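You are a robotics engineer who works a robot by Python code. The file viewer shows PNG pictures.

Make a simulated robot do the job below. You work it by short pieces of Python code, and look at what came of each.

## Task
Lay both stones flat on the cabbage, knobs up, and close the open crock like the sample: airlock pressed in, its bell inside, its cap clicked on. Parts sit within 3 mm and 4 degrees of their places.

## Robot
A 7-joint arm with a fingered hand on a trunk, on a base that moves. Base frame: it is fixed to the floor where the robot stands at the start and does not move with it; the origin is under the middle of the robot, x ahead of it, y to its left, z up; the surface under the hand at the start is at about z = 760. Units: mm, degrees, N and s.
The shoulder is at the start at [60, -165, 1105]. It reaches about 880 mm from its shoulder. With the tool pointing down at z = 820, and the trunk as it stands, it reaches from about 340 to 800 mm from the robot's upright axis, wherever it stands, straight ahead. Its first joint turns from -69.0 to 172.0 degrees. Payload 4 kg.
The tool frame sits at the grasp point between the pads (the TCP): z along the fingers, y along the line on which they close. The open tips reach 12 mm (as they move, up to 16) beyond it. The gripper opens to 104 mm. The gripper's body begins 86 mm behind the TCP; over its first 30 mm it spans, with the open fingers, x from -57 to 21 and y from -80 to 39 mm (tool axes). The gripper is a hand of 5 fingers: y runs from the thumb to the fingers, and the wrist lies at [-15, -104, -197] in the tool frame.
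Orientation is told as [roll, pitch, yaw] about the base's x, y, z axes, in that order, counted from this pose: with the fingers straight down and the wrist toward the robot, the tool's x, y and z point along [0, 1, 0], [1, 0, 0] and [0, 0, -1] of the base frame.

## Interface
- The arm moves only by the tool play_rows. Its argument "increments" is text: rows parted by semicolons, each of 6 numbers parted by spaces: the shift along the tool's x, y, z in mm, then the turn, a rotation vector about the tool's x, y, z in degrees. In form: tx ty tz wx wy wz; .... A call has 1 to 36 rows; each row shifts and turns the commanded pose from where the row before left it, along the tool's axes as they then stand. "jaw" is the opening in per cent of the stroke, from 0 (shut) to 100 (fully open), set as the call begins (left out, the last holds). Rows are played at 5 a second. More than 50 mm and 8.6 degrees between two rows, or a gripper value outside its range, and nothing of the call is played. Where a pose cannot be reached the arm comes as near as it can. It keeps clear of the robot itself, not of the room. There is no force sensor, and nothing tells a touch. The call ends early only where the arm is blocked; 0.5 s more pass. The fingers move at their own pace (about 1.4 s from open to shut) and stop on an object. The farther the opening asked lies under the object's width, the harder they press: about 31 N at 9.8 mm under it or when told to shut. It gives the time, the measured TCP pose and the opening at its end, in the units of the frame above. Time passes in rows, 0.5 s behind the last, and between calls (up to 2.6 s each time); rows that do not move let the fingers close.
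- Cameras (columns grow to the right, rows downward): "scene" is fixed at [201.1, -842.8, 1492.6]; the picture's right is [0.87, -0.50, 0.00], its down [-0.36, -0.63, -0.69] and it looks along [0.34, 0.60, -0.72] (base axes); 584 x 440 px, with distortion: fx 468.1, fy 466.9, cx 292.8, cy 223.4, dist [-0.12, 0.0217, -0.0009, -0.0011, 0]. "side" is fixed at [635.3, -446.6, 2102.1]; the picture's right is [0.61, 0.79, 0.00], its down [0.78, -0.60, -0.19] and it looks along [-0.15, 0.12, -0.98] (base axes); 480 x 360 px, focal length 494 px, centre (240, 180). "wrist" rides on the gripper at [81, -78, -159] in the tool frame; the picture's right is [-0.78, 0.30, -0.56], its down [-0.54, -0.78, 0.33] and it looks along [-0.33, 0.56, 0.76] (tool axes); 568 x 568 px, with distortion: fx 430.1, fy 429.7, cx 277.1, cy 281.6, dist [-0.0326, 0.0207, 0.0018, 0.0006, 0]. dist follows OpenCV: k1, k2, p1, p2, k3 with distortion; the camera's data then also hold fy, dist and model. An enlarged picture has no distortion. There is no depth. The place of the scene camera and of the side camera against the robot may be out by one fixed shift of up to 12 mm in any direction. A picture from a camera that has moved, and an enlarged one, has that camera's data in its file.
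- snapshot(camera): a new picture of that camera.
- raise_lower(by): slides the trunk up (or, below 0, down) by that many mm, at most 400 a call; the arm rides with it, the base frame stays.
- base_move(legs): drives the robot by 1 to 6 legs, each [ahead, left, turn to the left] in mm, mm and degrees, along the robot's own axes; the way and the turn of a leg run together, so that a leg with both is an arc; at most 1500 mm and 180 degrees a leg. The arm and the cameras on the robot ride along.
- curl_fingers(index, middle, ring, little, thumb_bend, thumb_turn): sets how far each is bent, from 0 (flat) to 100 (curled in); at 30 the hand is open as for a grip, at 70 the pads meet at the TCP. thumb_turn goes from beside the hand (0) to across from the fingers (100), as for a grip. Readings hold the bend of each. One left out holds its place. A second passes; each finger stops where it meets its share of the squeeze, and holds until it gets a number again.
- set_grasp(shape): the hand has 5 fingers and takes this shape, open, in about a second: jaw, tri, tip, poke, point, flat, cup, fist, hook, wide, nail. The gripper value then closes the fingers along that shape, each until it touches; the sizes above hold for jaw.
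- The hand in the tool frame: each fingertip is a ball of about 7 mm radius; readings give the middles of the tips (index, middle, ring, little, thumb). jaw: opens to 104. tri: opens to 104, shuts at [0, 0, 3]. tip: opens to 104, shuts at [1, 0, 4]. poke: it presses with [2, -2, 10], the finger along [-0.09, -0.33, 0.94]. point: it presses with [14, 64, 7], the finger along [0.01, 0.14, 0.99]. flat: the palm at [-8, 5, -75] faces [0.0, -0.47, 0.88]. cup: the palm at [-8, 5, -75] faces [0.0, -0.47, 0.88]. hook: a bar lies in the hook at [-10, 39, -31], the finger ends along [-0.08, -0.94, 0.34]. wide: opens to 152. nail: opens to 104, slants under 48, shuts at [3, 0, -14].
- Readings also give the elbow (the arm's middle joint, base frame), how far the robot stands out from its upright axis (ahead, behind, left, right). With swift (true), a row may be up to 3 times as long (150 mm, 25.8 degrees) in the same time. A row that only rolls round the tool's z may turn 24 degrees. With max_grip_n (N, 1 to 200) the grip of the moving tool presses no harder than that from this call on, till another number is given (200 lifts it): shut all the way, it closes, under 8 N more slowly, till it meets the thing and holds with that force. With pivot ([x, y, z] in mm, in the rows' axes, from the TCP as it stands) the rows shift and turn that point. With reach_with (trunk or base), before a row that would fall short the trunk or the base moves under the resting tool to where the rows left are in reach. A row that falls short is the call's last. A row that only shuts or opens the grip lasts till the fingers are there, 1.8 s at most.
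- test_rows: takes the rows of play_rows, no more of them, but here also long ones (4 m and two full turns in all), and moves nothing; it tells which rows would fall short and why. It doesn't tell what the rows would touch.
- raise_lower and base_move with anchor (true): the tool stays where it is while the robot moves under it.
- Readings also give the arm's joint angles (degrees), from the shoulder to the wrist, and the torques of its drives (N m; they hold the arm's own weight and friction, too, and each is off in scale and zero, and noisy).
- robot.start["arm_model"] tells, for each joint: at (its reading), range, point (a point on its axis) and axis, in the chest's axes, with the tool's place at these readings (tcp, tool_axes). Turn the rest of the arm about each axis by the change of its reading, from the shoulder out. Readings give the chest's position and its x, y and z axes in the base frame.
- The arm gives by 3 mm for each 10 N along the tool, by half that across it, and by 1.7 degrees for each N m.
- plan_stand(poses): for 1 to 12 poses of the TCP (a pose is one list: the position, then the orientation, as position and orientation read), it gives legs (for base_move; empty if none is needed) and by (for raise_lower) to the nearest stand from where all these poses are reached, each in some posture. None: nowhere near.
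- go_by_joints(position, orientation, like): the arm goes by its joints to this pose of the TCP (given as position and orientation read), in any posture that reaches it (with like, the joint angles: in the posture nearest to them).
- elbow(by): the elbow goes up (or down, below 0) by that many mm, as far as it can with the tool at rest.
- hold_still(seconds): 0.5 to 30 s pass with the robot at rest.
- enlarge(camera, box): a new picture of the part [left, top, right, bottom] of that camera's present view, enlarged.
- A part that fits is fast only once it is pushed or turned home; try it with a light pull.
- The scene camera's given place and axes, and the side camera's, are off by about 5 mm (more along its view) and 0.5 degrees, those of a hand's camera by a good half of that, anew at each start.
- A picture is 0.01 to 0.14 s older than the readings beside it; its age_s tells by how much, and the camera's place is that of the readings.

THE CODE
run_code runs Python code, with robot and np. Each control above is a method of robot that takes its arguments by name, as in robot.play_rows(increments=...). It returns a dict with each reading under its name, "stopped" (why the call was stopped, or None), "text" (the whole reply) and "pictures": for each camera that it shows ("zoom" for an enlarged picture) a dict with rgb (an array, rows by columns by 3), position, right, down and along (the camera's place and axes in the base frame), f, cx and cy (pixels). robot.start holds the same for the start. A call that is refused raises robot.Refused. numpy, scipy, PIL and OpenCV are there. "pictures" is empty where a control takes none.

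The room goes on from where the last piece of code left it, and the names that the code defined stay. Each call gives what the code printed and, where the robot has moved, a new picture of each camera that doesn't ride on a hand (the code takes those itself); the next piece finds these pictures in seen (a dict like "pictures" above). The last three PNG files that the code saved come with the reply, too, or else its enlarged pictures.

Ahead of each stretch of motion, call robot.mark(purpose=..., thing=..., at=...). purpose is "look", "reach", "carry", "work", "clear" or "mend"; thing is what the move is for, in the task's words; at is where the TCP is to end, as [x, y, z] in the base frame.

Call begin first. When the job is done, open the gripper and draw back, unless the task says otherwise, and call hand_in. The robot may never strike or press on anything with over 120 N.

Request:
begin()

```text
The code runs in /workdir/runs/start0.
t: 0.0
position: [476.3, -214.1, 1118.3]
orientation: [0.1, 0.1, 0.0]
gripper_width: 103.6
shape: jaw
bend: [30.0, 30.0, 30.0, 30.0, 30.0, 97.0]
fingertips: [[6.8, 58.3, 3.0], [-11.6, 58.9, 3.8], [-27.5, 58.8, 0.2], [-43.3, 57.5, -18.2], [0.2, -59.1, 1.9]]
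joint angles: [-7.1, 132.9, 26.7, 116.8, 108.4, -55.6, 46.9]
joint torques: [8.57, 7.69, 5.01, -5.01, -0.48, 0.61, -0.14]
elbow: [107.8, -408.9, 1339.2]
trunk travel left (down, up): [-600.0, 310.0]
robot x, y, heading: [0.2, 0.4, 0.0]
stands out: [552.0, 240.0, 240.0, 493.0]
chest position: [1.5, -3.2, 1105.5]
chest axes: [[1.0, 0.0, -0.0015], [0.0, 1.0, 0.003], [0.0015, -0.003, 1.0]]
at 0 s; pictures: scene, side
```

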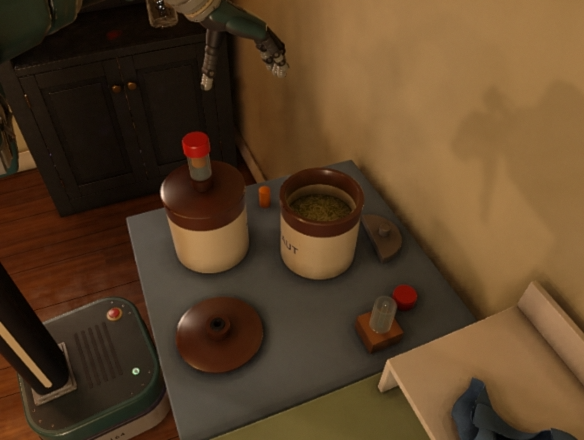

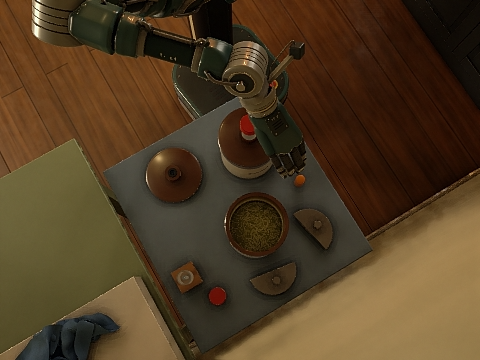

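```python
import numpy as np, cv2, json
from PIL import Image
st=robot.start
print(st.keys())
print(st['arm_model'])
for k,v in st['pictures'].items():
    print(k,{a:b for a,b in v.items() if a!='rgb'})
def save(p,n,sc=1):
    im=Image.fromarray(np.array(p['rgb'],dtype=np.uint8))
    if sc!=1: im=im.resize((int(im.width*sc),int(im.height*sc)),Image.LANCZOS)
    im.save(n)
z=robot.enlarge(camera='scene',box=[140,110,440,390])
print(z['text'])
print({a:b for a,b in z['pictures']['zoom'].items() if a!='rgb'}, z['pictures']['zoom']['rgb'].shape)
save(z['pictures']['zoom'],'a.png')
z=robot.enlarge(camera='side',box=[130,90,360,330])
save(z['pictures']['zoom'],'b.png')
w=robot.snapshot(camera='wrist')
print(w['text'])
save(w['pictures']['wrist'],'c.png')
```

```text
dict_keys(['stopped', 'text', 't', 'position', 'orientation', 'gripper_width', 'shape', 'bend', 'fingertips', 'joint angles', 'joint torques', 'elbow', 'trunk travel left (down, up)', 'robot x, y, heading', 'stands out', 'chest position', 'chest axes', 'pictures', 'arm_model'])
{'at': [-7.13, 132.88, 26.65, 116.77, 108.44, -55.63, 46.89], 'range': [[-66.0, 170.0], [-23.0, 147.0], [-147.0, 147.0], [2.0, 144.0], [-164.0, 164.0], [-115.0, 115.0], [-172.0, 172.0]], 'point': [[58.4, -91.7, 0.3], [58.4, -161.7, 0.5], [66.9, -236.2, 69.6], [105.3, -404.1, 235.1], [196.1, -352.7, 237.6], [368.1, -221.6, 213.1], [401.3, -221.8, 169.3]], 'axis': [[0.0, -1.0, 0.003], [-0.9924, 0.0004, 0.1227], [0.0835, -0.7308, 0.6775], [-0.3648, 0.6102, 0.7032], [0.7903, 0.6022, -0.1126], [0.5823, -0.6813, 0.4436], [0.6033, -0.0035, -0.7975]], 'slides': [False, False, False, False, False, False, False], 'tcp': [472.9, -207.5, 16.0], 'tool_axes': [[-0.0003, 1.0, -0.0046], [1.0, 0.0003, 0.0019], [0.0019, -0.0046, -1.0]]}
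scene {'position': array([ 201.1, -842.8, 1492.6]), 'right': array([ 0.8676, -0.4973,  0.    ]), 'down': array([-0.3603, -0.6286, -0.6893]), 'along': array([ 0.3428,  0.598 , -0.7245]), 'f': 468.1, 'cx': 292.8, 'cy': 223.4, 'fy': 466.9, 'dist': array([-0.12  ,  0.0217, -0.0009, -0.0011,  0.    ]), 'model': 'radial', 'age_s': 0.045}
wrist {'position': array([ 398.3, -134.1, 1279.1]), 'right': array([ 0.2972, -0.777 ,  0.5551]), 'down': array([-0.7772, -0.5345, -0.332 ]), 'along': array([ 0.5546, -0.3328, -0.7627]), 'f': 430.1, 'cx': 277.1, 'cy': 281.6, 'fy': 429.7, 'dist': array([-0.0326,  0.0207,  0.0018,  0.0006,  0.    ]), 'model': 'radial', 'age_s': 0.046}
side {'position': array([ 635.3, -446.6, 2102.1]), 'right': array([0.6124, 0.7906, 0.    ]), 'down': array([ 0.7762, -0.6012, -0.1899]), 'along': array([-0.1501,  0.1163, -0.9818]), 'f': 494.5, 'cx': 240.0, 'cy': 180.0, 'age_s': 0.026}
1.54 times; it has an f, cx and cy of its own
{'position': array([ 201.1, -842.8, 1492.6]), 'right': array([ 0.8676, -0.4973,  0.    ]), 'down': array([-0.3603, -0.6286, -0.6893]), 'along': array([ 0.3428,  0.598 , -0.7245]), 'f': 719.6, 'cx': 296.0, 'cy': 178.1, 'age_s': 0.045} (443, 584, 3)
taken
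at 0 s; pictures: a.png, b.png, c.png
```

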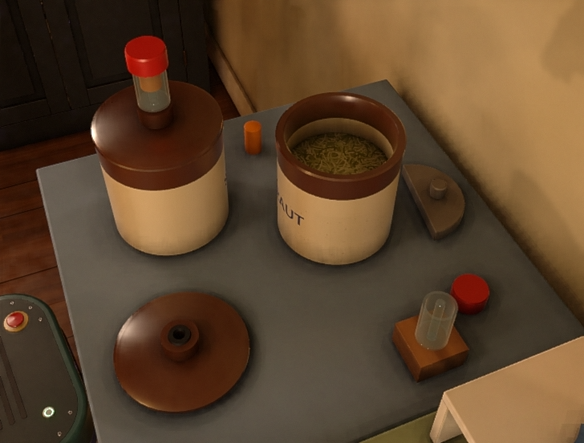

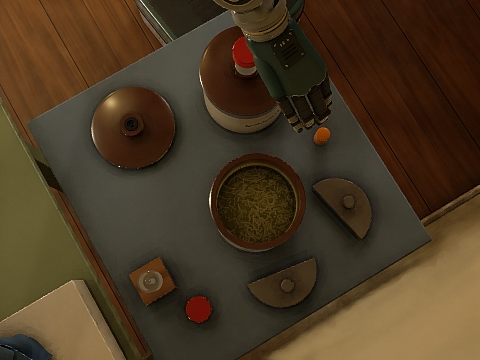

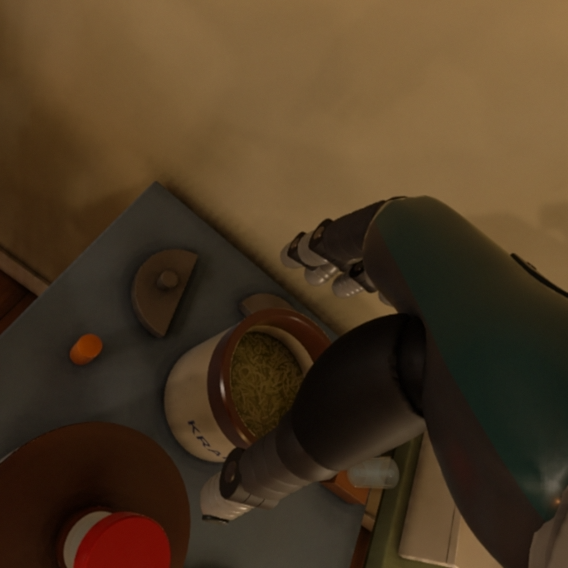

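```python
def gam(p,g=0.65):
    return (255*(np.array(p['rgb'])/255.)**g).astype(np.uint8)
Z={}
def zoom(cam,box,name):
    p=robot.enlarge(camera=cam,box=box)['pictures']['zoom']; Z[name]=p; return p
def mosaic(names,fn,cols=2,g=0.7):
    ims=[gam(Z[n],g) for n in names]
    h=max(i.shape[0] for i in ims); w=max(i.shape[1] for i in ims)
    rows=(len(ims)+cols-1)//cols
    M=np.zeros((rows*h,cols*w,3),np.uint8)
    for k,i in enumerate(ims):
        M[(k//cols)*h:(k//cols)*h+i.shape[0],(k%cols)*w:(k%cols)*w+i.shape[1]]=i
    Image.fromarray(M).save(fn); print(fn,names,(w,h))
zoom('scene',[150,120,260,203],'s_sample')
zoom('scene',[260,155,380,245],'s_crock')
zoom('scene',[335,275,435,355],'s_air')
zoom('scene',[165,290,275,378],'s_lid')
mosaic(['s_sample','s_crock','s_air','s_lid'],'a.png')
zoom('side',[210,185,310,260],'t_crock')
zoom('side',[160,250,240,310],'t_air')
zoom('side',[130,140,220,208],'t_lid')
zoom('side',[240,245,320,305],'t_st2')
zoom('side',[275,195,355,255],'t_st1')
zoom('side',[220,100,330,190],'t_sample')
mosaic(['t_crock','t_air','t_lid','t_st2','t_st1','t_sample'],'b.png',3)
zoom('scene',[345,200,425,265],'s_st1')
zoom('scene',[230,170,300,222],'s_bell')
zoom('wrist',[50,230,230,390],'w_st1')
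zoom('wrist',[160,290,340,470],'w_crock')
mosaic(['s_st1','s_bell','w_st1','w_crock'],'c.png')
```

```text
a.png ['s_sample', 's_crock', 's_air', 's_lid'] (584, 443)
b.png ['t_crock', 't_air', 't_lid', 't_st2', 't_st1', 't_sample'] (480, 360)
c.png ['s_st1', 's_bell', 'w_st1', 'w_crock'] (584, 568)
at 0 s; pictures: a.png, b.png, c.png
```

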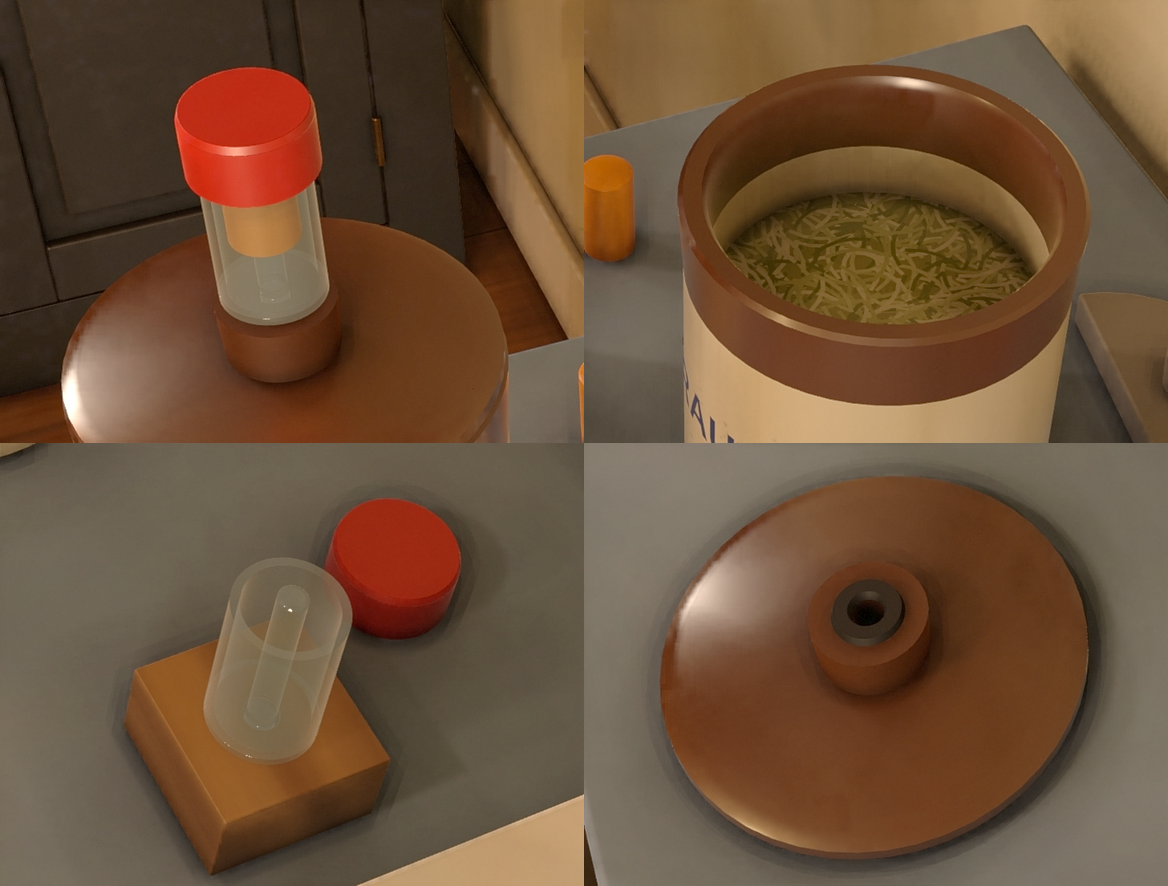

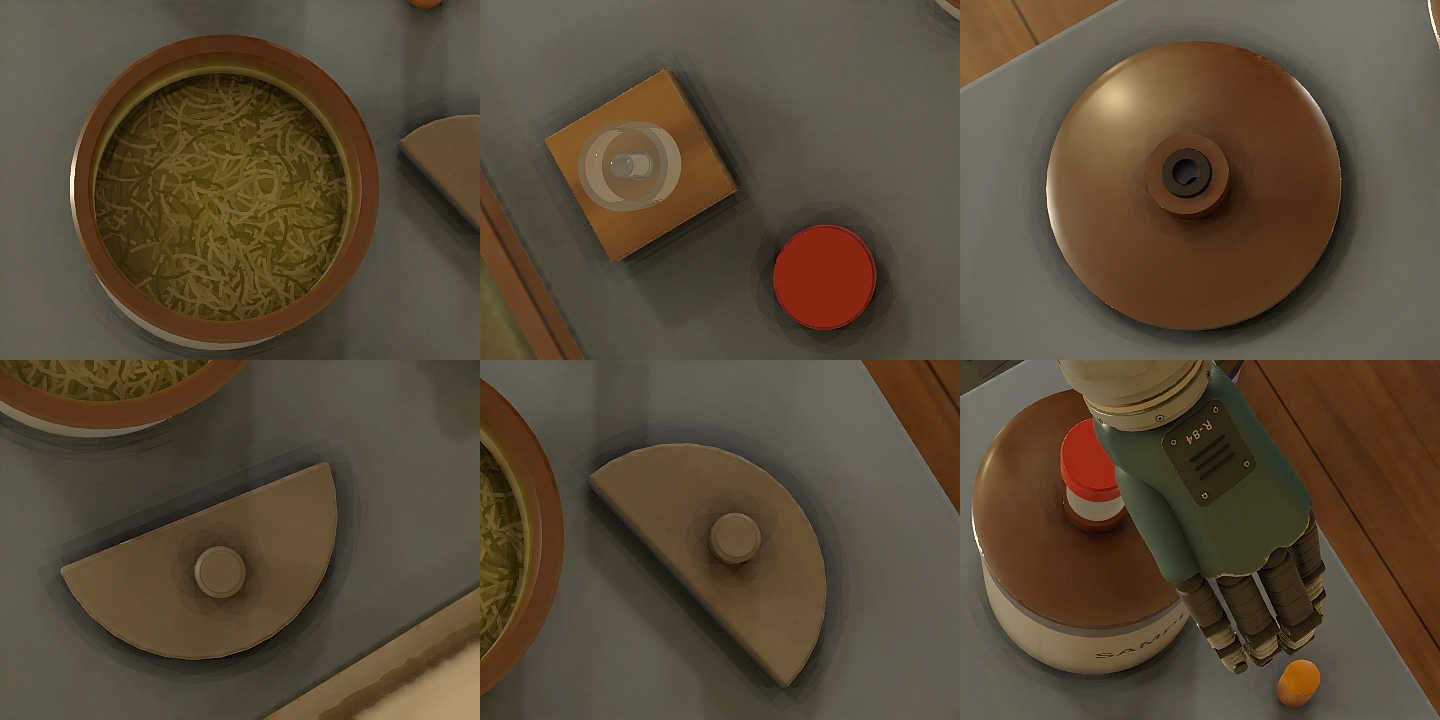

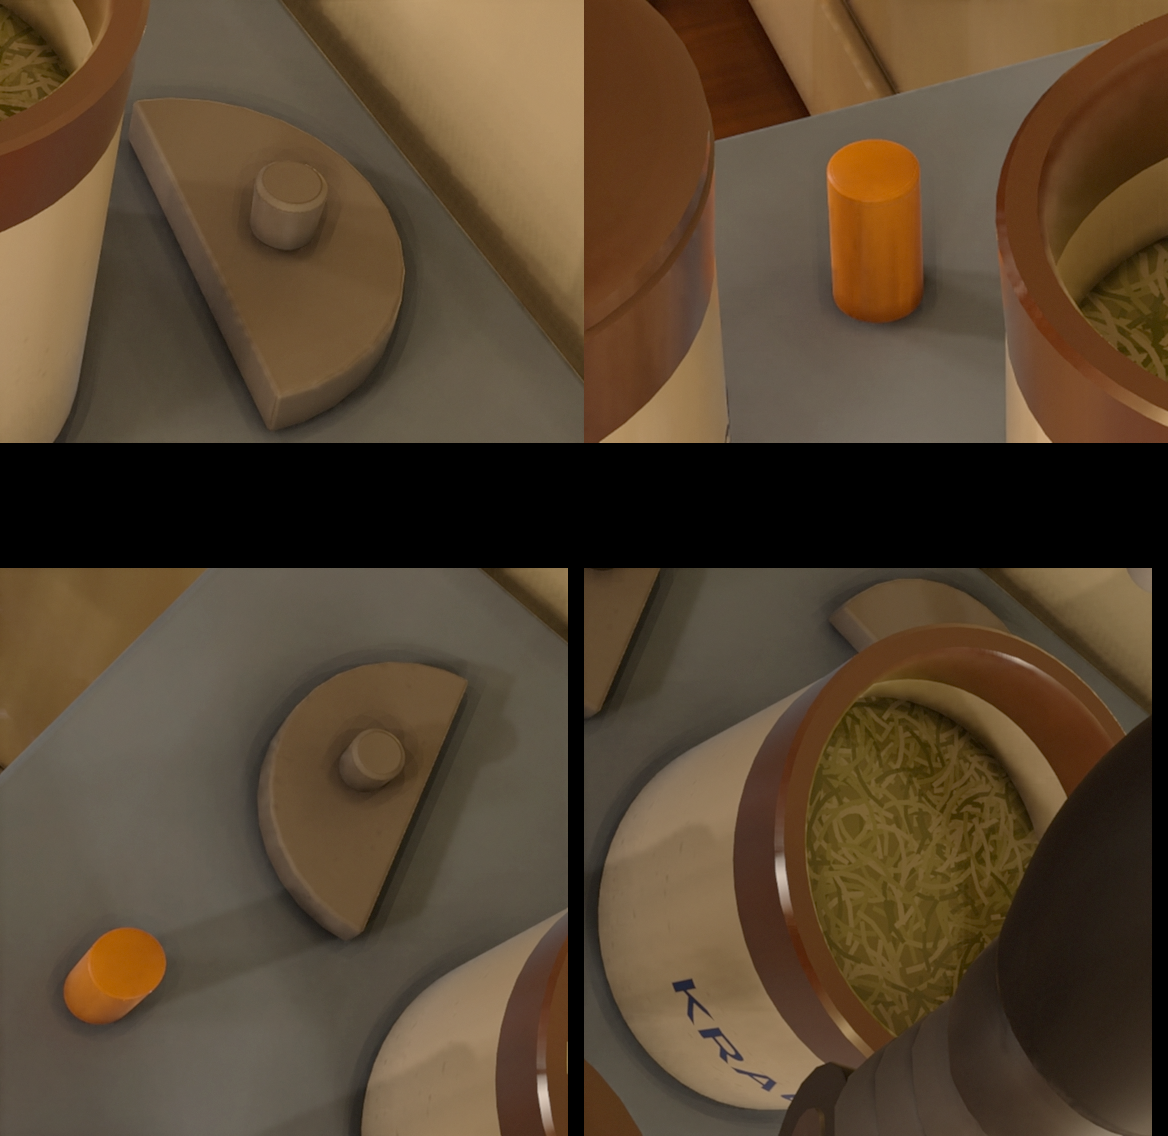

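```python
from scipy.spatial.transform import Rotation as Rot
from scipy.optimize import least_squares
def ray(p,u,v):
    f=p['f']; fy=p.get('fy',f)
    if 'dist' in p:
        K=np.array([[f,0,p['cx']],[0,fy,p['cy']],[0,0,1.]])
        x,y=cv2.undistortPoints(np.array([[[u,v]]],float),K,np.array(p['dist']))[0,0]
    else:
        x=(u-p['cx'])/f; y=(v-p['cy'])/fy
    d=np.array(p['along'])+x*np.array(p['right'])+y*np.array(p['down'])
    return np.array(p['position'],float), d/np.linalg.norm(d)
def proj(p,X):
    X=np.atleast_2d(X)-np.array(p['position'])
    z=X@np.array(p['along']); x=X@np.array(p['right'])/z; y=X@np.array(p['down'])/z
    f=p['f']; fy=p.get('fy',f)
    if 'dist' in p:
        k1,k2,p1,p2,k3=p['dist']; r2=x*x+y*y; c=1+k1*r2+k2*r2**2+k3*r2**3
        x,y=x*c+2*p1*x*y+p2*(r2+2*x*x), y*c+p1*(r2+2*y*y)+2*p2*x*y
    return np.stack([p['cx']+f*x,p['cy']+fy*y],-1)
def onz(p,u,v,z):
    o,d=ray(p,u,v); return o+d*(z-o[2])/d[2]
def tri(obs):
    A=np.zeros((3,3));b=np.zeros(3);R=[]
    for p,u,v in obs:
        o,d=ray(p,u,v);M=np.eye(3)-np.outer(d,d);A+=M;b+=M@o;R.append((o,M))
    X=np.linalg.solve(A,b)
    return X,[round(float(np.linalg.norm(M@(X-o))),1) for o,M in R]
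np.set_printoptions(precision=1,suppress=True,linewidth=150)
print('bell top',tri([(Z['s_bell'],874-584,170),(Z['t_sample'],1302-960,678-360),(Z['w_st1'],127,963-568)]))
print('bell top',tri([(Z['s_bell'],874-584,170),(Z['t_sample'],1302-960,678-360)]))
print('stoneA knob (w+t)',tri([(Z['t_st1'],735-480,537-360),(Z['w_st1'],379,754-568)]))
print('stoneB knob (s+t)',tri([(Z['t_st2'],220,571-360),(Z['s_st1'],291,184)]))
print('stoneB c1',tri([(Z['t_st2'],62,570-360),(Z['s_st1'],276,397)]))
print('stoneB c2',tri([(Z['t_st2'],327,463-360),(Z['s_st1'],136,101)]))
print('stoneA c1',tri([(Z['t_st1'],589-480,478-360),(Z['w_st1'],362,931-568)]))
print('stoneA c2',tri([(Z['t_st1'],790-480,685-360),(Z['w_st1'],467,680-568)]))
print('cap top',tri([(Z['t_air'],824-480,277),(Z['s_air'],396,551-443)]))
print('airlock top',tri([(Z['t_air'],623-480,166),(Z['s_air'],291,604-443)]))
print('airlock tube top',tri([(Z['t_air'],622-480,166),(Z['s_air'],292,599-443)]))
print('block c',tri([(Z['t_air'],667-480,70),(Z['s_air'],134,669-443)]))
print('block c',tri([(Z['t_air'],545-480,139),(Z['s_air'],223,821-443)]))
print('block c',tri([(Z['t_air'],614-480,261),(Z['s_air'],389,759-443)]))
print('lid grommet',tri([(Z['t_lid'],1186-960,172),(Z['s_lid'],868-584,610-443)]))
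print('crock rim',tri([(Z['t_crock'],227,188),(Z['s_crock'],884-584,200)]))
print('sample cap',tri([(Z['t_sample'],1097-960,452-360),(Z['s_sample'],245,108)]))
```

```text
bell top (array([ 530.8, -163.9,  809.5]), [9.5, 4.6, 5.1])
bell top (array([ 529.4, -159.9,  803. ]), [6.6, 6.6])
stoneA knob (w+t) (array([ 655.5, -205. ,  803.2]), [0.4, 0.4])
stoneB knob (s+t) (array([ 697.8, -373.2,  791.4]), [7.1, 7.1])
stoneB c1 (array([ 655.7, -426.4,  770.9]), [7.6, 7.6])
stoneB c2 (array([ 691. , -305.7,  771.6]), [7.1, 7.1])
stoneA c1 (array([ 595.8, -235.8,  784.3]), [0.0, 0.0])
stoneA c2 (array([ 720.6, -224.5,  783.6]), [1.4, 1.4])
cap top (array([ 635.7, -519.9,  775.7]), [7.6, 7.6])
airlock top (array([ 549.1, -554.3,  852.9]), [7.2, 7.2])
airlock tube top (array([ 549. , -554.3,  855.7]), [7.2, 7.2])
block c (array([ 523.2, -520.3,  790.1]), [7.6, 7.6])
block c (array([ 514.9, -579.5,  791.4]), [7.6, 7.6])
block c (array([ 575. , -586.9,  788.1]), [7.4, 7.4])
lid grommet (array([ 303.9, -420.2,  804.3]), [6.5, 6.5])
crock rim (array([ 559.9, -335.2,  913.9]), [6.2, 6.2])
sample cap (array([ 377.5, -221.4, 1033.1]), [4.1, 4.1])
at 0 s; pictures: none, as the robot has not moved
```

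```python
R0=np.array([[0,1,0],[1,0,0],[0,0,-1.]]).T
def Rof(o): return Rot.from_euler('xyz',o,degrees=True).as_matrix()@R0
def oof(R): return Rot.from_matrix(R@R0.T).as_euler('xyz',degrees=True)
def tips(r): return np.array(r['position'])+np.array(r['fingertips'])@Rof(r['orientation']).T
print(tips(st))
zoom('scene',[190,25,300,108],'s_hand')
zoom('side',[255,130,335,190],'t_hand')
zoom('wrist',[265,200,385,320],'w_fing')
zoom('wrist',[180,430,300,550],'w_thumb')
def over(name,pts,g=0.6,cam=None):
    im=gam(Z[name],g).copy()
    for q in proj(cam or Z[name],pts):
        if np.all(np.abs(q)<5000): cv2.circle(im,(int(round(q[0]*16)),int(round(q[1]*16))),24,(0,255,0),-1,cv2.LINE_AA,4)
    return im
def mos(ims,fn,cols=2):
    h=max(i.shape[0] for i in ims); w=max(i.shape[1] for i in ims)
    rows=(len(ims)+cols-1)//cols
    M=np.zeros((rows*h,cols*w,3),np.uint8)
    for k,i in enumerate(ims):
        M[(k//cols)*h:(k//cols)*h+i.shape[0],(k%cols)*w:(k%cols)*w+i.shape[1]]=i
    Image.fromarray(M).save(fn); print(fn,(w,h))
mos([over(n,tips(st)) for n in ['s_hand','t_hand','w_fing','w_thumb']],'a.png')
for n in ['s_hand','t_hand','w_fing','w_thumb']: print(n,proj(Z[n],tips(st)).tolist())
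zoom('scene',[100,130,500,440],'s_table')
zoom('side',[90,80,390,360],'t_table')
zoom('wrist',[0,160,400,560],'w_table')
mos([gam(Z[n]) for n in ['s_table','t_table','w_table']],'b.png',3)
```

```text
[[ 534.6 -207.3 1115.2]
 [ 535.2 -225.7 1114.4]
 [ 535.1 -241.6 1117.9]
 [ 533.8 -257.4 1136.3]
 [ 417.2 -213.9 1116.5]]
a.png (584, 568)
s_hand [[457.117162157135, 232.15367059816037], [486.17646981398593, 258.60536648485584], [510.1338112920275, 270.03576356577526], [531.3616971271581, 238.19096017185404], [129.5947709861316, 331.26554453928713]]
t_hand [[283.9574070849672, 198.45609013355488], [242.84109787716568, 232.62523652456144], [207.31582168419789, 258.28070614544345], [173.2283453178071, 272.6376485097303], [55.580565213296126, -52.41708876238465]]
w_fing [[115.02795523011595, 275.07174662103137], [235.70835888748178, 362.7785161523986], [357.5461047517273, 426.9142625293711], [569.4504339542283, 458.7512810506421], [-227.75458596543638, 1418.609407825165]]
w_thumb [[515.9959596654111, -804.6050719877994], [635.3551753549332, -717.8585008406892], [755.8590628711235, -654.4249014060032], [965.4435005121808, -622.9364289993255], [176.96614182252722, 326.4133387583345]]
b.png (584, 568)
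at 0 s; pictures: a.png, b.png
```

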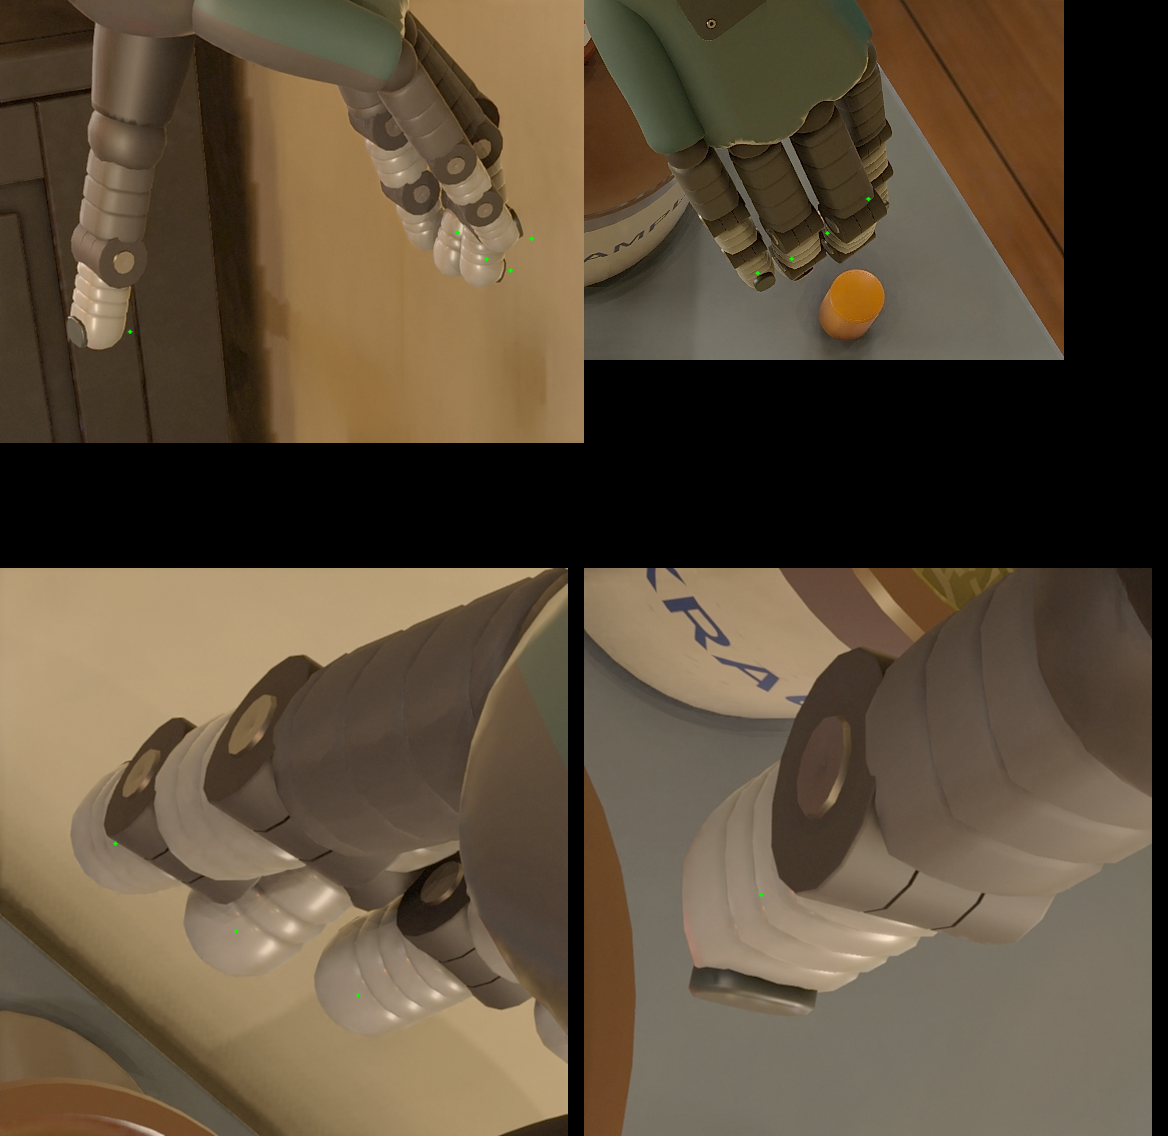

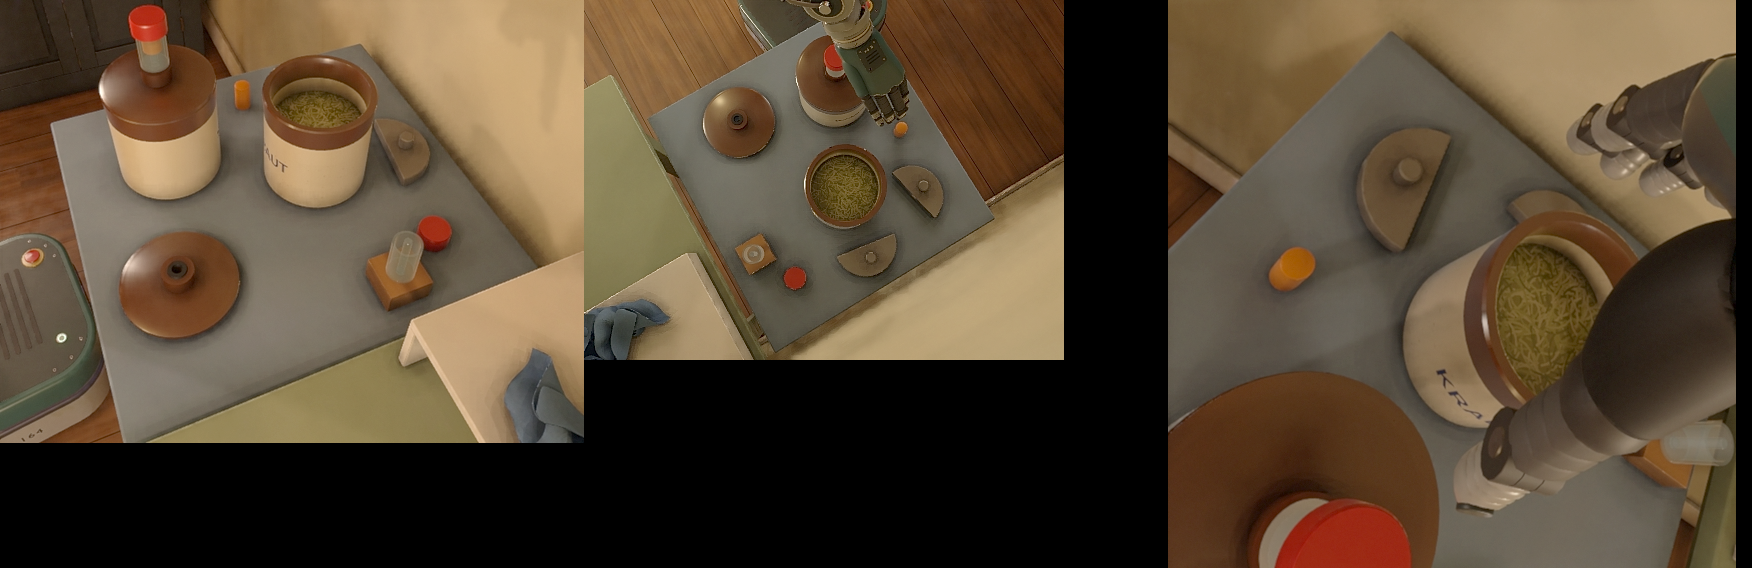

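```python
zoom('scene',[305,135,403,209],'s_cor1')
zoom('scene',[95,180,193,254],'s_cor2')
zoom('side',[325,220,405,280],'t_cor1')
zoom('side',[75,140,155,200],'t_cor2')
zoom('wrist',[110,150,205,245],'w_cor1')
zoom('wrist',[320,425,415,520],'w_air')
mos([gam(Z[n]) for n in ['s_cor1','s_cor2','w_cor1','t_cor1','t_cor2','w_air']],'a.png',3)
zoom('wrist',[115,240,215,345],'w_stA')
zoom('wrist',[40,300,135,395],'w_bell')
zoom('wrist',[200,280,345,455],'w_rim')
zoom('wrist',[0,400,200,568],'w_samp')
mos([gam(Z[n]) for n in ['w_stA','w_bell','w_rim','w_samp']],'b.png',2)
```

```text
a.png (584, 568)
b.png (568, 568)
at 0 s; pictures: a.png, b.png
```

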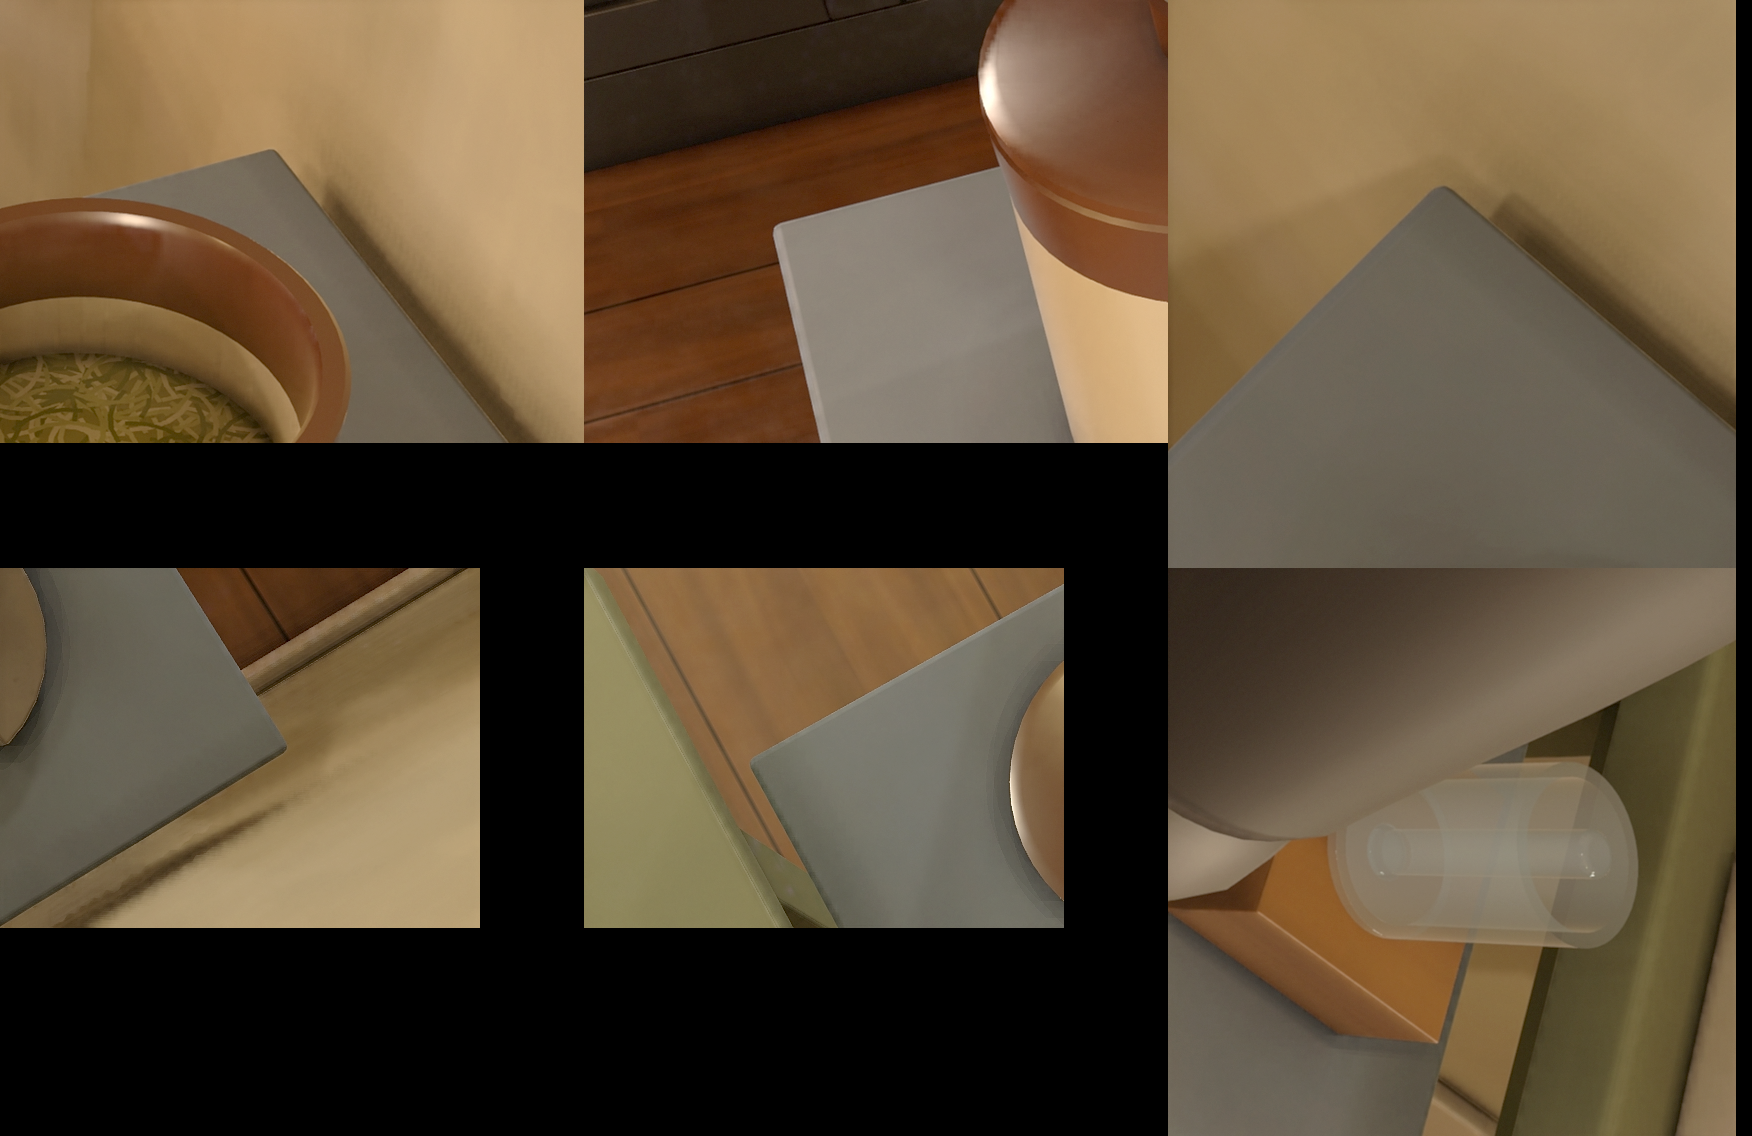

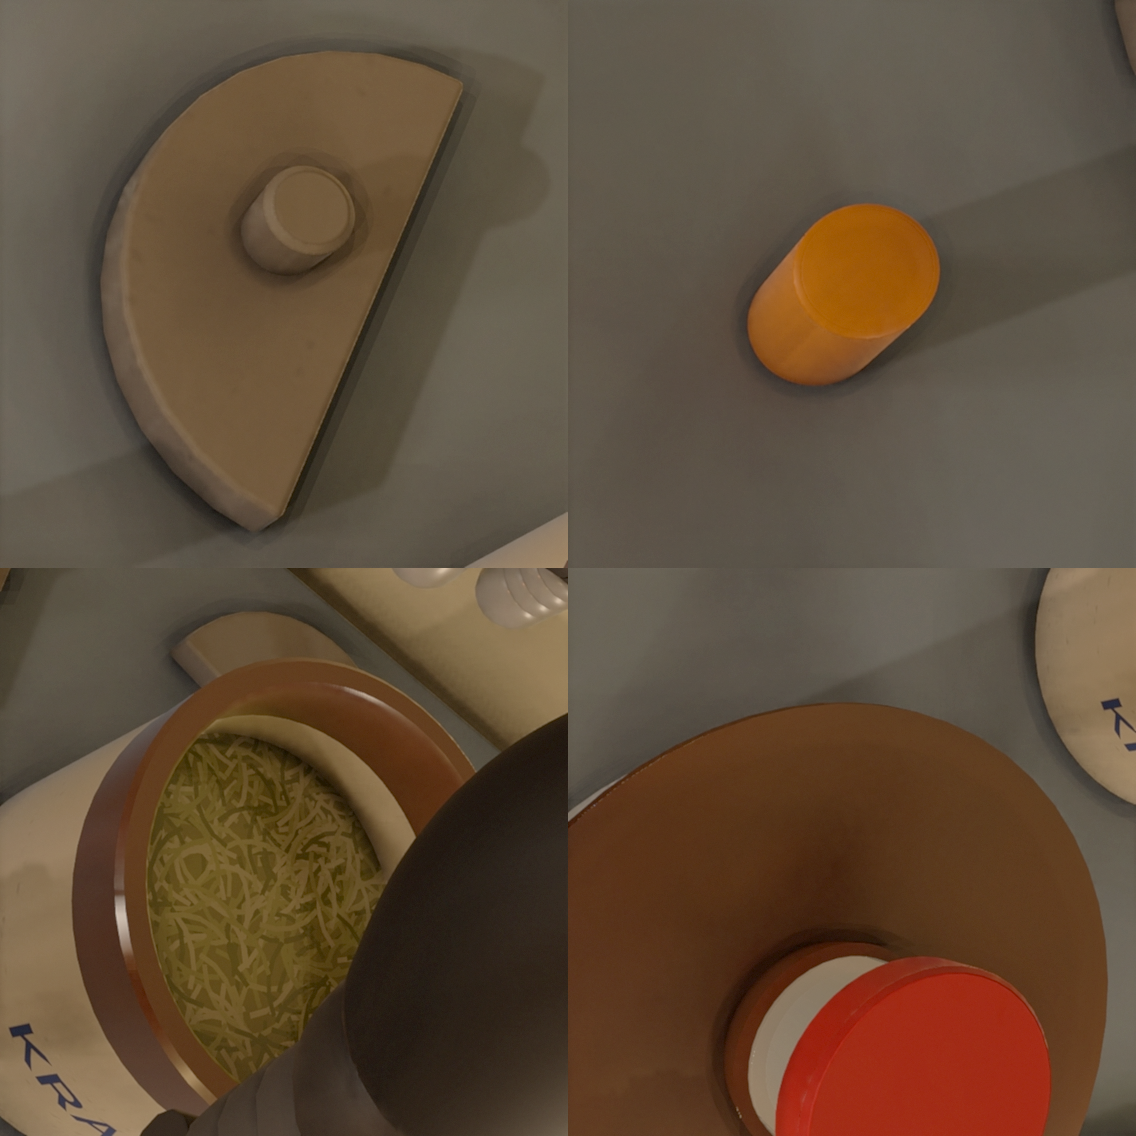

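```python
# camera bookkeeping: name prefix s_/t_/w_ ; wrist pictures carry tool rotation
TOOLR={}
for n in Z:
    if n[0]=='w': TOOLR[n]=Rof(st['orientation'])
CAL={'s':np.zeros(6),'t':np.zeros(6),'w':np.zeros(6)}
def cam(n,cal=None):
    c=(cal or CAL)[n[0]]; p=dict(Z[n])
    dp=c[:3]; dr=np.radians(c[3:])
    if n[0]=='w':
        dp=TOOLR[n]@dp; dr=TOOLR[n]@dr
    Q=Rot.from_rotvec(dr).as_matrix()
    p['position']=np.array(p['position'])+dp
    for k in('right','down','along'): p[k]=Q@np.array(p[k])
    return p
OBS={ # point -> list of (pic,u,v)
'bell':[('s_bell',290,170),('t_hand',857-584,295),('w_bell',867-568,271)],
'knobA':[('t_st1',255,177),('w_stA',309,207)],
'knobB':[('t_st2',220.5,211),('s_st1',291,184)],
'Bc1':[('t_st2',62,210),('s_st1',276,398)],
'Bc2':[('t_st2',327,103),('s_st1',136,101),('w_rim',184,643-568)],
'Ac1':[('t_st1',109,118),('w_stA',282,514)],
'Ac2':[('t_st1',310,325),('w_stA',462,84)],
'cap':[('t_air',344,277),('s_air',396,108)],
'airtop':[('t_air',143,166),('s_air',291,163),('w_air',1577-1168,855-568)],
'blk1':[('t_air',187,70),('s_air',134,226),('w_air',1257-1168,911-568)],
'blk2':[('t_air',65,139),('s_air',223,378),('w_air',1438-1168,1043-568)],
'blk3':[('t_air',134,261),('s_air',389,316)],
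'grom':[('t_lid',226,172),('s_lid',284,167)],
'cor1':[('s_cor1',274,148),('t_cor1',288,748-568),('w_cor1',1443-1168,183)],
}
FIX=[(tips(st)[4],'s_hand',103,326,1.5),(tips(st)[2],'s_hand',481,266,1.5),(tips(st)[1],'s_hand',454,256,1.5),(tips(st)[3],'t_hand',757-584,274,2.),
     (tips(st)[1],'w_fing',238,923-568,1.0),(tips(st)[2],'w_fing',368,983-568,1.0),(tips(st)[0],'w_fing',125,840-568,1.5)]
ZPRI={'cor1':(759,3)}
def bundle(verbose=True):
    names=list(OBS)
    X0=[tri([(cam(n),u,v) for n,u,v in OBS[k]])[0] for k in names]
    x0=np.concatenate([CAL['s'],CAL['t'],CAL['w']]+X0)
    def res(x,det=False):
        cal={'s':x[:6],'t':x[6:12],'w':x[12:18]}; r=[];D={}
        cs={}
        def C(n):
            if n not in cs: cs[n]=cam(n,cal)
            return cs[n]
        for i,k in enumerate(names):
            X=x[18+3*i:21+3*i]
            for n,u,v in OBS[k]:
                p=C(n); d=(X-p['position'])@p['along']
                e=(proj(p,X)[0]-[u,v])*d/p['f']; r+=list(e/0.6); D.setdefault(k,[]).append((n,e.round(1).tolist()))
            if k in ZPRI: r.append((X[2]-ZPRI[k][0])/ZPRI[k][1])
        for X,n,u,v,s in FIX:
            p=C(n); d=(X-p['position'])@p['along']
            e=(proj(p,X)[0]-[u,v])*d/p['f']; r+=list(e/s); D.setdefault('fix',[]).append((n,e.round(1).tolist()))
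        r+=list(x[:3]/7)+list(x[3:6]/.35)+list(x[6:9]/7)+list(x[9:12]/.35)+list(x[12:15]/2)+list(x[15:18]/.2)
        return D if det else np.array(r)
    s=least_squares(res,x0,loss='soft_l1',f_scale=2)
    x=s.x; CAL.update({'s':x[:6],'t':x[6:12],'w':x[12:18]})
    P={k:x[18+3*i:21+3*i] for i,k in enumerate(names)}
    D=res(x,True)
    if verbose:
        cov=np.linalg.inv(s.jac.T@s.jac); sd=np.sqrt(np.diag(cov))
        for k in CAL: print(k,CAL[k].round(2).tolist())
        for i,k in enumerate(names): print(k,P[k],sd[18+3*i:21+3*i],D[k])
        print(D.get('fix'))
    return P
P=bundle()
```

```text
s [1.93, -5.57, 1.45, -0.3, -0.6, -0.09]
t [-0.47, 1.82, -3.73, -0.11, 0.04, -0.18]
w [0.01, -1.15, -0.04, 0.15, 0.14, -0.01]
bell [ 534.2 -165.2  805.1] [1.3 1.2 2. ] [('s_bell', [-0.2, -0.2]), ('t_hand', [-0.0, 0.4]), ('w_bell', [-0.1, 0.1])]
knobA [ 655.3 -204.6  798. ] [1.6 1.3 2.4] [('t_st1', [0.6, -0.1]), ('w_stA', [0.2, 0.5])]
knobB [ 701.1 -379.6  797.8] [1.7 1.5 2.2] [('t_st2', [-0.0, 0.1]), ('s_st1', [-0.1, -0.0])]
Bc1 [ 659.1 -432.6  776.8] [1.7 1.6 2.4] [('t_st2', [0.0, -0.2]), ('s_st1', [0.2, 0.1])]
Bc2 [ 694.5 -312.3  777. ] [1.7 1.3 2.1] [('t_st2', [0.1, -0.2]), ('s_st1', [-0.3, 0.4]), ('w_rim', [0.4, -0.4])]
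Ac1 [ 595.1 -235.8  779.1] [1.5 1.3 2.5] [('t_st1', [0.4, 0.0]), ('w_stA', [0.1, 0.4])]
Ac2 [ 720.1 -224.8  778.3] [1.8 1.4 2.4] [('t_st1', [-0.8, 0.1]), ('w_stA', [-0.3, -0.7])]
cap [ 638.8 -525.6  782.5] [1.7 1.8 2.5] [('t_air', [0.0, -0.1]), ('s_air', [0.1, 0.0])]
airtop [ 552.6 -559.1  856.2] [1.5 1.8 2.1] [('t_air', [0.1, -0.0]), ('s_air', [-0.1, 0.2]), ('w_air', [0.2, -0.1])]
blk1 [ 527.1 -525.7  795.6] [1.5 1.8 2.3] [('t_air', [-0.6, -0.2]), ('s_air', [0.4, -0.3]), ('w_air', [-0.4, -0.1])]
blk2 [ 518.8 -584.5  796.6] [1.6 2.  2.4] [('t_air', [-0.0, 0.0]), ('s_air', [0.3, -0.2]), ('w_air', [-0.2, 0.3])]
blk3 [ 578.3 -592.   794.4] [1.7 2.  2.6] [('t_air', [-0.0, 0.2]), ('s_air', [-0.2, -0.0])]
grom [ 308.7 -423.4  802. ] [1.5 1.7 2.6] [('t_lid', [0.0, 0.3]), ('s_lid', [-0.3, -0.1])]
cor1 [ 799.9 -124.   758.6] [2.  1.5 2.2] [('s_cor1', [0.3, -0.1]), ('t_cor1', [0.0, -0.2]), ('w_cor1', [-0.1, 0.2])]
[('s_hand', [-1.2, 0.1]), ('s_hand', [-0.6, 1.0]), ('s_hand', [0.5, 0.5]), ('t_hand', [0.5, -0.6]), ('w_fing', [0.8, -0.3]), ('w_fing', [-0.2, 0.2]), ('w_fing', [-0.1, -0.8])]
at 0 s; pictures: none, as the robot has not moved
```

```python
from scipy.ndimage import map_coordinates, gaussian_filter
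def circ(c,r,n=120,a0=0,a1=360):
    a=np.radians(np.linspace(a0,a1,n)); return np.stack([c[0]+r*np.cos(a),c[1]+r*np.sin(a),np.full(n,c[2])],-1)
def fitc(obs,x0,fix={},pr=True):
    # obs: {pic:[(u,v)...]} ; horizontal circle x,y,z,r
    rays=[ray(cam(n),u,v) for n in obs for u,v in obs[n]]
    O=np.array([r[0] for r in rays]);Dd=np.array([r[1] for r in rays])
    def res(x):
        Q=O+Dd*((x[2]-O[:,2])/Dd[:,2])[:,None]
        r=np.hypot(Q[:,0]-x[0],Q[:,1]-x[1])-x[3]
        return np.concatenate([r,[(x[k]-v)*100 for k,v in fix.items()]])
    s=least_squares(res,np.array(x0,float),loss='soft_l1',f_scale=0.5)
    if pr: print(s.x,'rms',np.sqrt(np.mean(s.fun**2)).round(2),len(rays))
    return s.x
def snap(n,c,r,w=5,a0=0,a1=360,N=60,thr=3):
    p=cam(n); im=gaussian_filter(gam(Z[n]).astype(float),(0.8,0.8,0))
    A=proj(p,circ(c,r,N,a0,a1)); B=proj(p,circ(c,r,N,a0+.5,a1+.5)); out=[]
    for a,b in zip(A,B):
        t=(b-a)/np.linalg.norm(b-a); nn=np.array([-t[1],t[0]])
        s=np.arange(-w,w+.01,.25); Q=a+s[:,None]*nn
        if Q.min()<2 or Q[:,0].max()>im.shape[1]-3 or Q[:,1].max()>im.shape[0]-3: continue
        pr=sum(np.stack([map_coordinates(im[:,:,k],[Q[:,1]+j*t[1],Q[:,0]+j*t[0]],order=1) for k in range(3)],-1) for j in(-2,-1,0,1,2))/5
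        g=np.linalg.norm(np.gradient(pr,.25,axis=0),axis=1); i=g.argmax()
        if g[i]>thr and 0<i<len(s)-1: out.append(tuple(Q[i]))
    return out
def draw(n,curves=[],pts=[],g=0.65,sc=1):
    im=gam(Z[n],g).copy(); p=cam(n)
    if sc!=1: im=cv2.resize(im,None,fx=sc,fy=sc,interpolation=cv2.INTER_CUBIC)
    cols=[(0,255,0),(0,255,255),(255,0,255),(255,255,0),(80,120,255),(255,255,255)]
    for k,cv in enumerate(curves):
        for q in proj(p,cv):
            q=(q+.5)*sc-.5
            if np.all(np.abs(q)<5000): cv2.circle(im,(int(round(q[0]*16)),int(round(q[1]*16))),10,cols[k%6],-1,cv2.LINE_AA,4)
    for q in (proj(p,pts) if len(pts) else []):
        q=(q+.5)*sc-.5
        if np.all(np.abs(q)<5000): cv2.drawMarker(im,(int(round(q[0])),int(round(q[1]))),(0,255,0),cv2.MARKER_CROSS,9,1)
    return im
print('rim top outer')
rimo=fitc({'t_crock':[(76,190),(227,36),(379,190),(227,342)],'s_crock':[(680-584,195),(884-584,66),(1086-584,210),(884-584,338)],'w_rim':[(125,900-568),(290,660-568),(430,715-568)]},[563,-340,915,75])
print('rim inner')
rimi=fitc({'t_crock':[(93,190),(227,54),(361,190),(227,322)],'s_crock':[(704-584,195),(884-584,77),(1063-584,205),(884-584,323)],'w_rim':[(148,900-568),(290,682-568),(190,1022-568)]},[563,-340,915,66])
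print('cabbage')
cab=fitc({'t_crock':[(227,74),(347,195)],'s_crock':[(728-584,248),(780-584,209),(870-584,193),(960-584,213),(1033-584,272)],'w_rim':[(230,734-568),(320,773-568),(375,855-568)]},[563,-340,860,66],{0:rimi[0],1:rimi[1]})
print('band')
band=fitc({'t_crock':[(227,66),(354,195)],'s_crock':[(728-584,202),(780-584,163),(870-584,146),(960-584,163),(1040-584,228)],'w_rim':[(250,715-568),(330,744-568),(400,815-568)]},[563,-340,890,66],{0:rimi[0],1:rimi[1]})
print('lid outer')
lido=fitc({'t_lid':[(1047-960,186),(1194-960,41),(1341-960,186),(1194-960,330)],'s_lid':[(662-584,680-443),(890-584,477-443),(1087-584,650-443),(860-584,852-443)]},[309,-423,775,76])
print('lid boss top')
boss=fitc({'t_lid':[(1146-960,173),(1186-960,133),(1227-960,173),(1186-960,214)],'s_lid':[(808-584,615-443),(870-584,562-443),(929-584,612-443),(866-584,666-443)]},[309,-423,800,20])
print('grommet')
grom=fitc({'t_lid':[(1162-960,172),(1186-960,148),(1211-960,172),(1186-960,197)],'s_lid':[(832-584,611-443),(869-584,579-443),(904-584,609-443),(866-584,642-443)]},[309,-423,800,12])
print('airlock top')
airt=fitc({'t_air':[(578-480,166),(623-480,121),(668-480,166),(623-480,211)],'s_air':[(230,604-443),(293,558-443),(352,610-443),(290,660-443)],'w_air':[(1637-1168,865-568),(1575-1168,762-568),(1588-1168,947-568)]},[552,-559,856,18])
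print('cap top')
capt=fitc({'t_air':[(774-480,277),(824-480,226),(873-480,277),(824-480,329)],'s_air':[(332,548-443),(395,499-443),(461,555-443),(398,606-443)]},[638,-525,782,20])
print('bell top')
bellt=fitc({'s_bell':[(828-584,170),(874-584,140),(919-584,170),(874-584,201)],'w_bell':[(796-568,270),(866-568,204),(939-568,270),(868-568,337)],'t_hand':[(831-584,295),(858-584,269),(884-584,295)]},[534,-165,805,11])
print('knob A/B')
kA=fitc({'t_st1':[(710-480,177),(735-480,152),(761-480,177),(735-480,203)],'w_stA':[(265,207),(306,166),(355,212),(311,255)]},[655,-204,798,10])
kB=fitc({'t_st2':[(195,211),(220,186),(246,211),(220,237)],'s_st1':[(255,185),(291,160),(328,188),(291,212)]},[701,-379,798,10])
print('stone arcs')
aA=fitc({'t_st1':[(589-480,118),(680-480,84),(770-480,117),(826-480,230),(790-480,325)],'w_stA':[(462,84),(340,52),(200,97),(125,290),(282,514)]},[655,-230,779,62])
aB=fitc({'t_st2':[(62,210),(120,277),(200,299),(300,250),(337,150),(327,103)],'s_st1':[(136,101),(250,113),(350,172),(404,265),(350,368),(276,398)]},[675,-372,777,62])
print('sample cap top')
sct=fitc({'s_sample':[(177,110),(246,68),(314,105),(246,150)],'t_sample':[(1061-960,452-360),(1090-960,419-360),(1095-960,489-360)]},[380,-225,1030,20])
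print('sample lid')
slid=fitc({'s_sample':[(63,385),(100,297),(200,236),(400,234),(470,283),(507,370)],'t_sample':[(973-960,510-360),(1090-960,627-360),(1010-960,598-360),(1010-960,420-360)],'w_samp':[(1107-568,985-568),(840-568,703-568),(630-568,772-568),(1030-568,776-568)]},[380,-225,925,76])
mos([draw('s_crock',[circ(c[:3],c[3]) for c in(rimo,rimi,cab,band)]),draw('t_crock',[circ(c[:3],c[3]) for c in(rimo,rimi,cab,band)]),draw('w_rim',[circ(c[:3],c[3]) for c in(rimo,rimi,cab,band)]),draw('s_lid',[circ(c[:3],c[3]) for c in(lido,boss,grom)])],'a.png')
```

```text
rim top outer
[ 563.7 -340.1  920.8   75.2] rms 0.77 11
rim inner
[ 563.8 -339.9  920.4   66.8] rms 0.39 11
cabbage
[ 563.8 -339.9  860.3   65.6] rms 0.66 10
band
[ 563.8 -339.9  885.1   66. ] rms 0.75 10
lid outer
[ 308.9 -423.2  772.9   75.8] rms 0.27 8
lid boss top
[ 308.8 -423.5  800.    20.9] rms 0.23 8
grommet
[ 308.9 -423.2  801.5   12.6] rms 0.16 8
airlock top
[ 552.7 -559.4  855.8   18.4] rms 0.22 11
cap top
[ 638.8 -525.9  782.5   21.9] rms 0.41 8
bell top
[ 534.5 -165.2  804.8   11.9] rms 0.24 11
knob A/B
[ 655.3 -204.9  797.5   11. ] rms 0.17 8
[ 701.4 -379.6  797.    10.9] rms 0.14 8
stone arcs
[ 658.  -232.7  777.8   62.7] rms 0.4 10
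[ 674.7 -371.8  776.5   62.9] rms 0.6 12
sample cap top
[ 383.  -222.9 1030.6   21.5] rms 0.51 7
sample lid
[ 382.5 -222.3  924.2   76.7] rms 1.13 14
a.png (584, 568)
at 0 s; pictures: a.png
```

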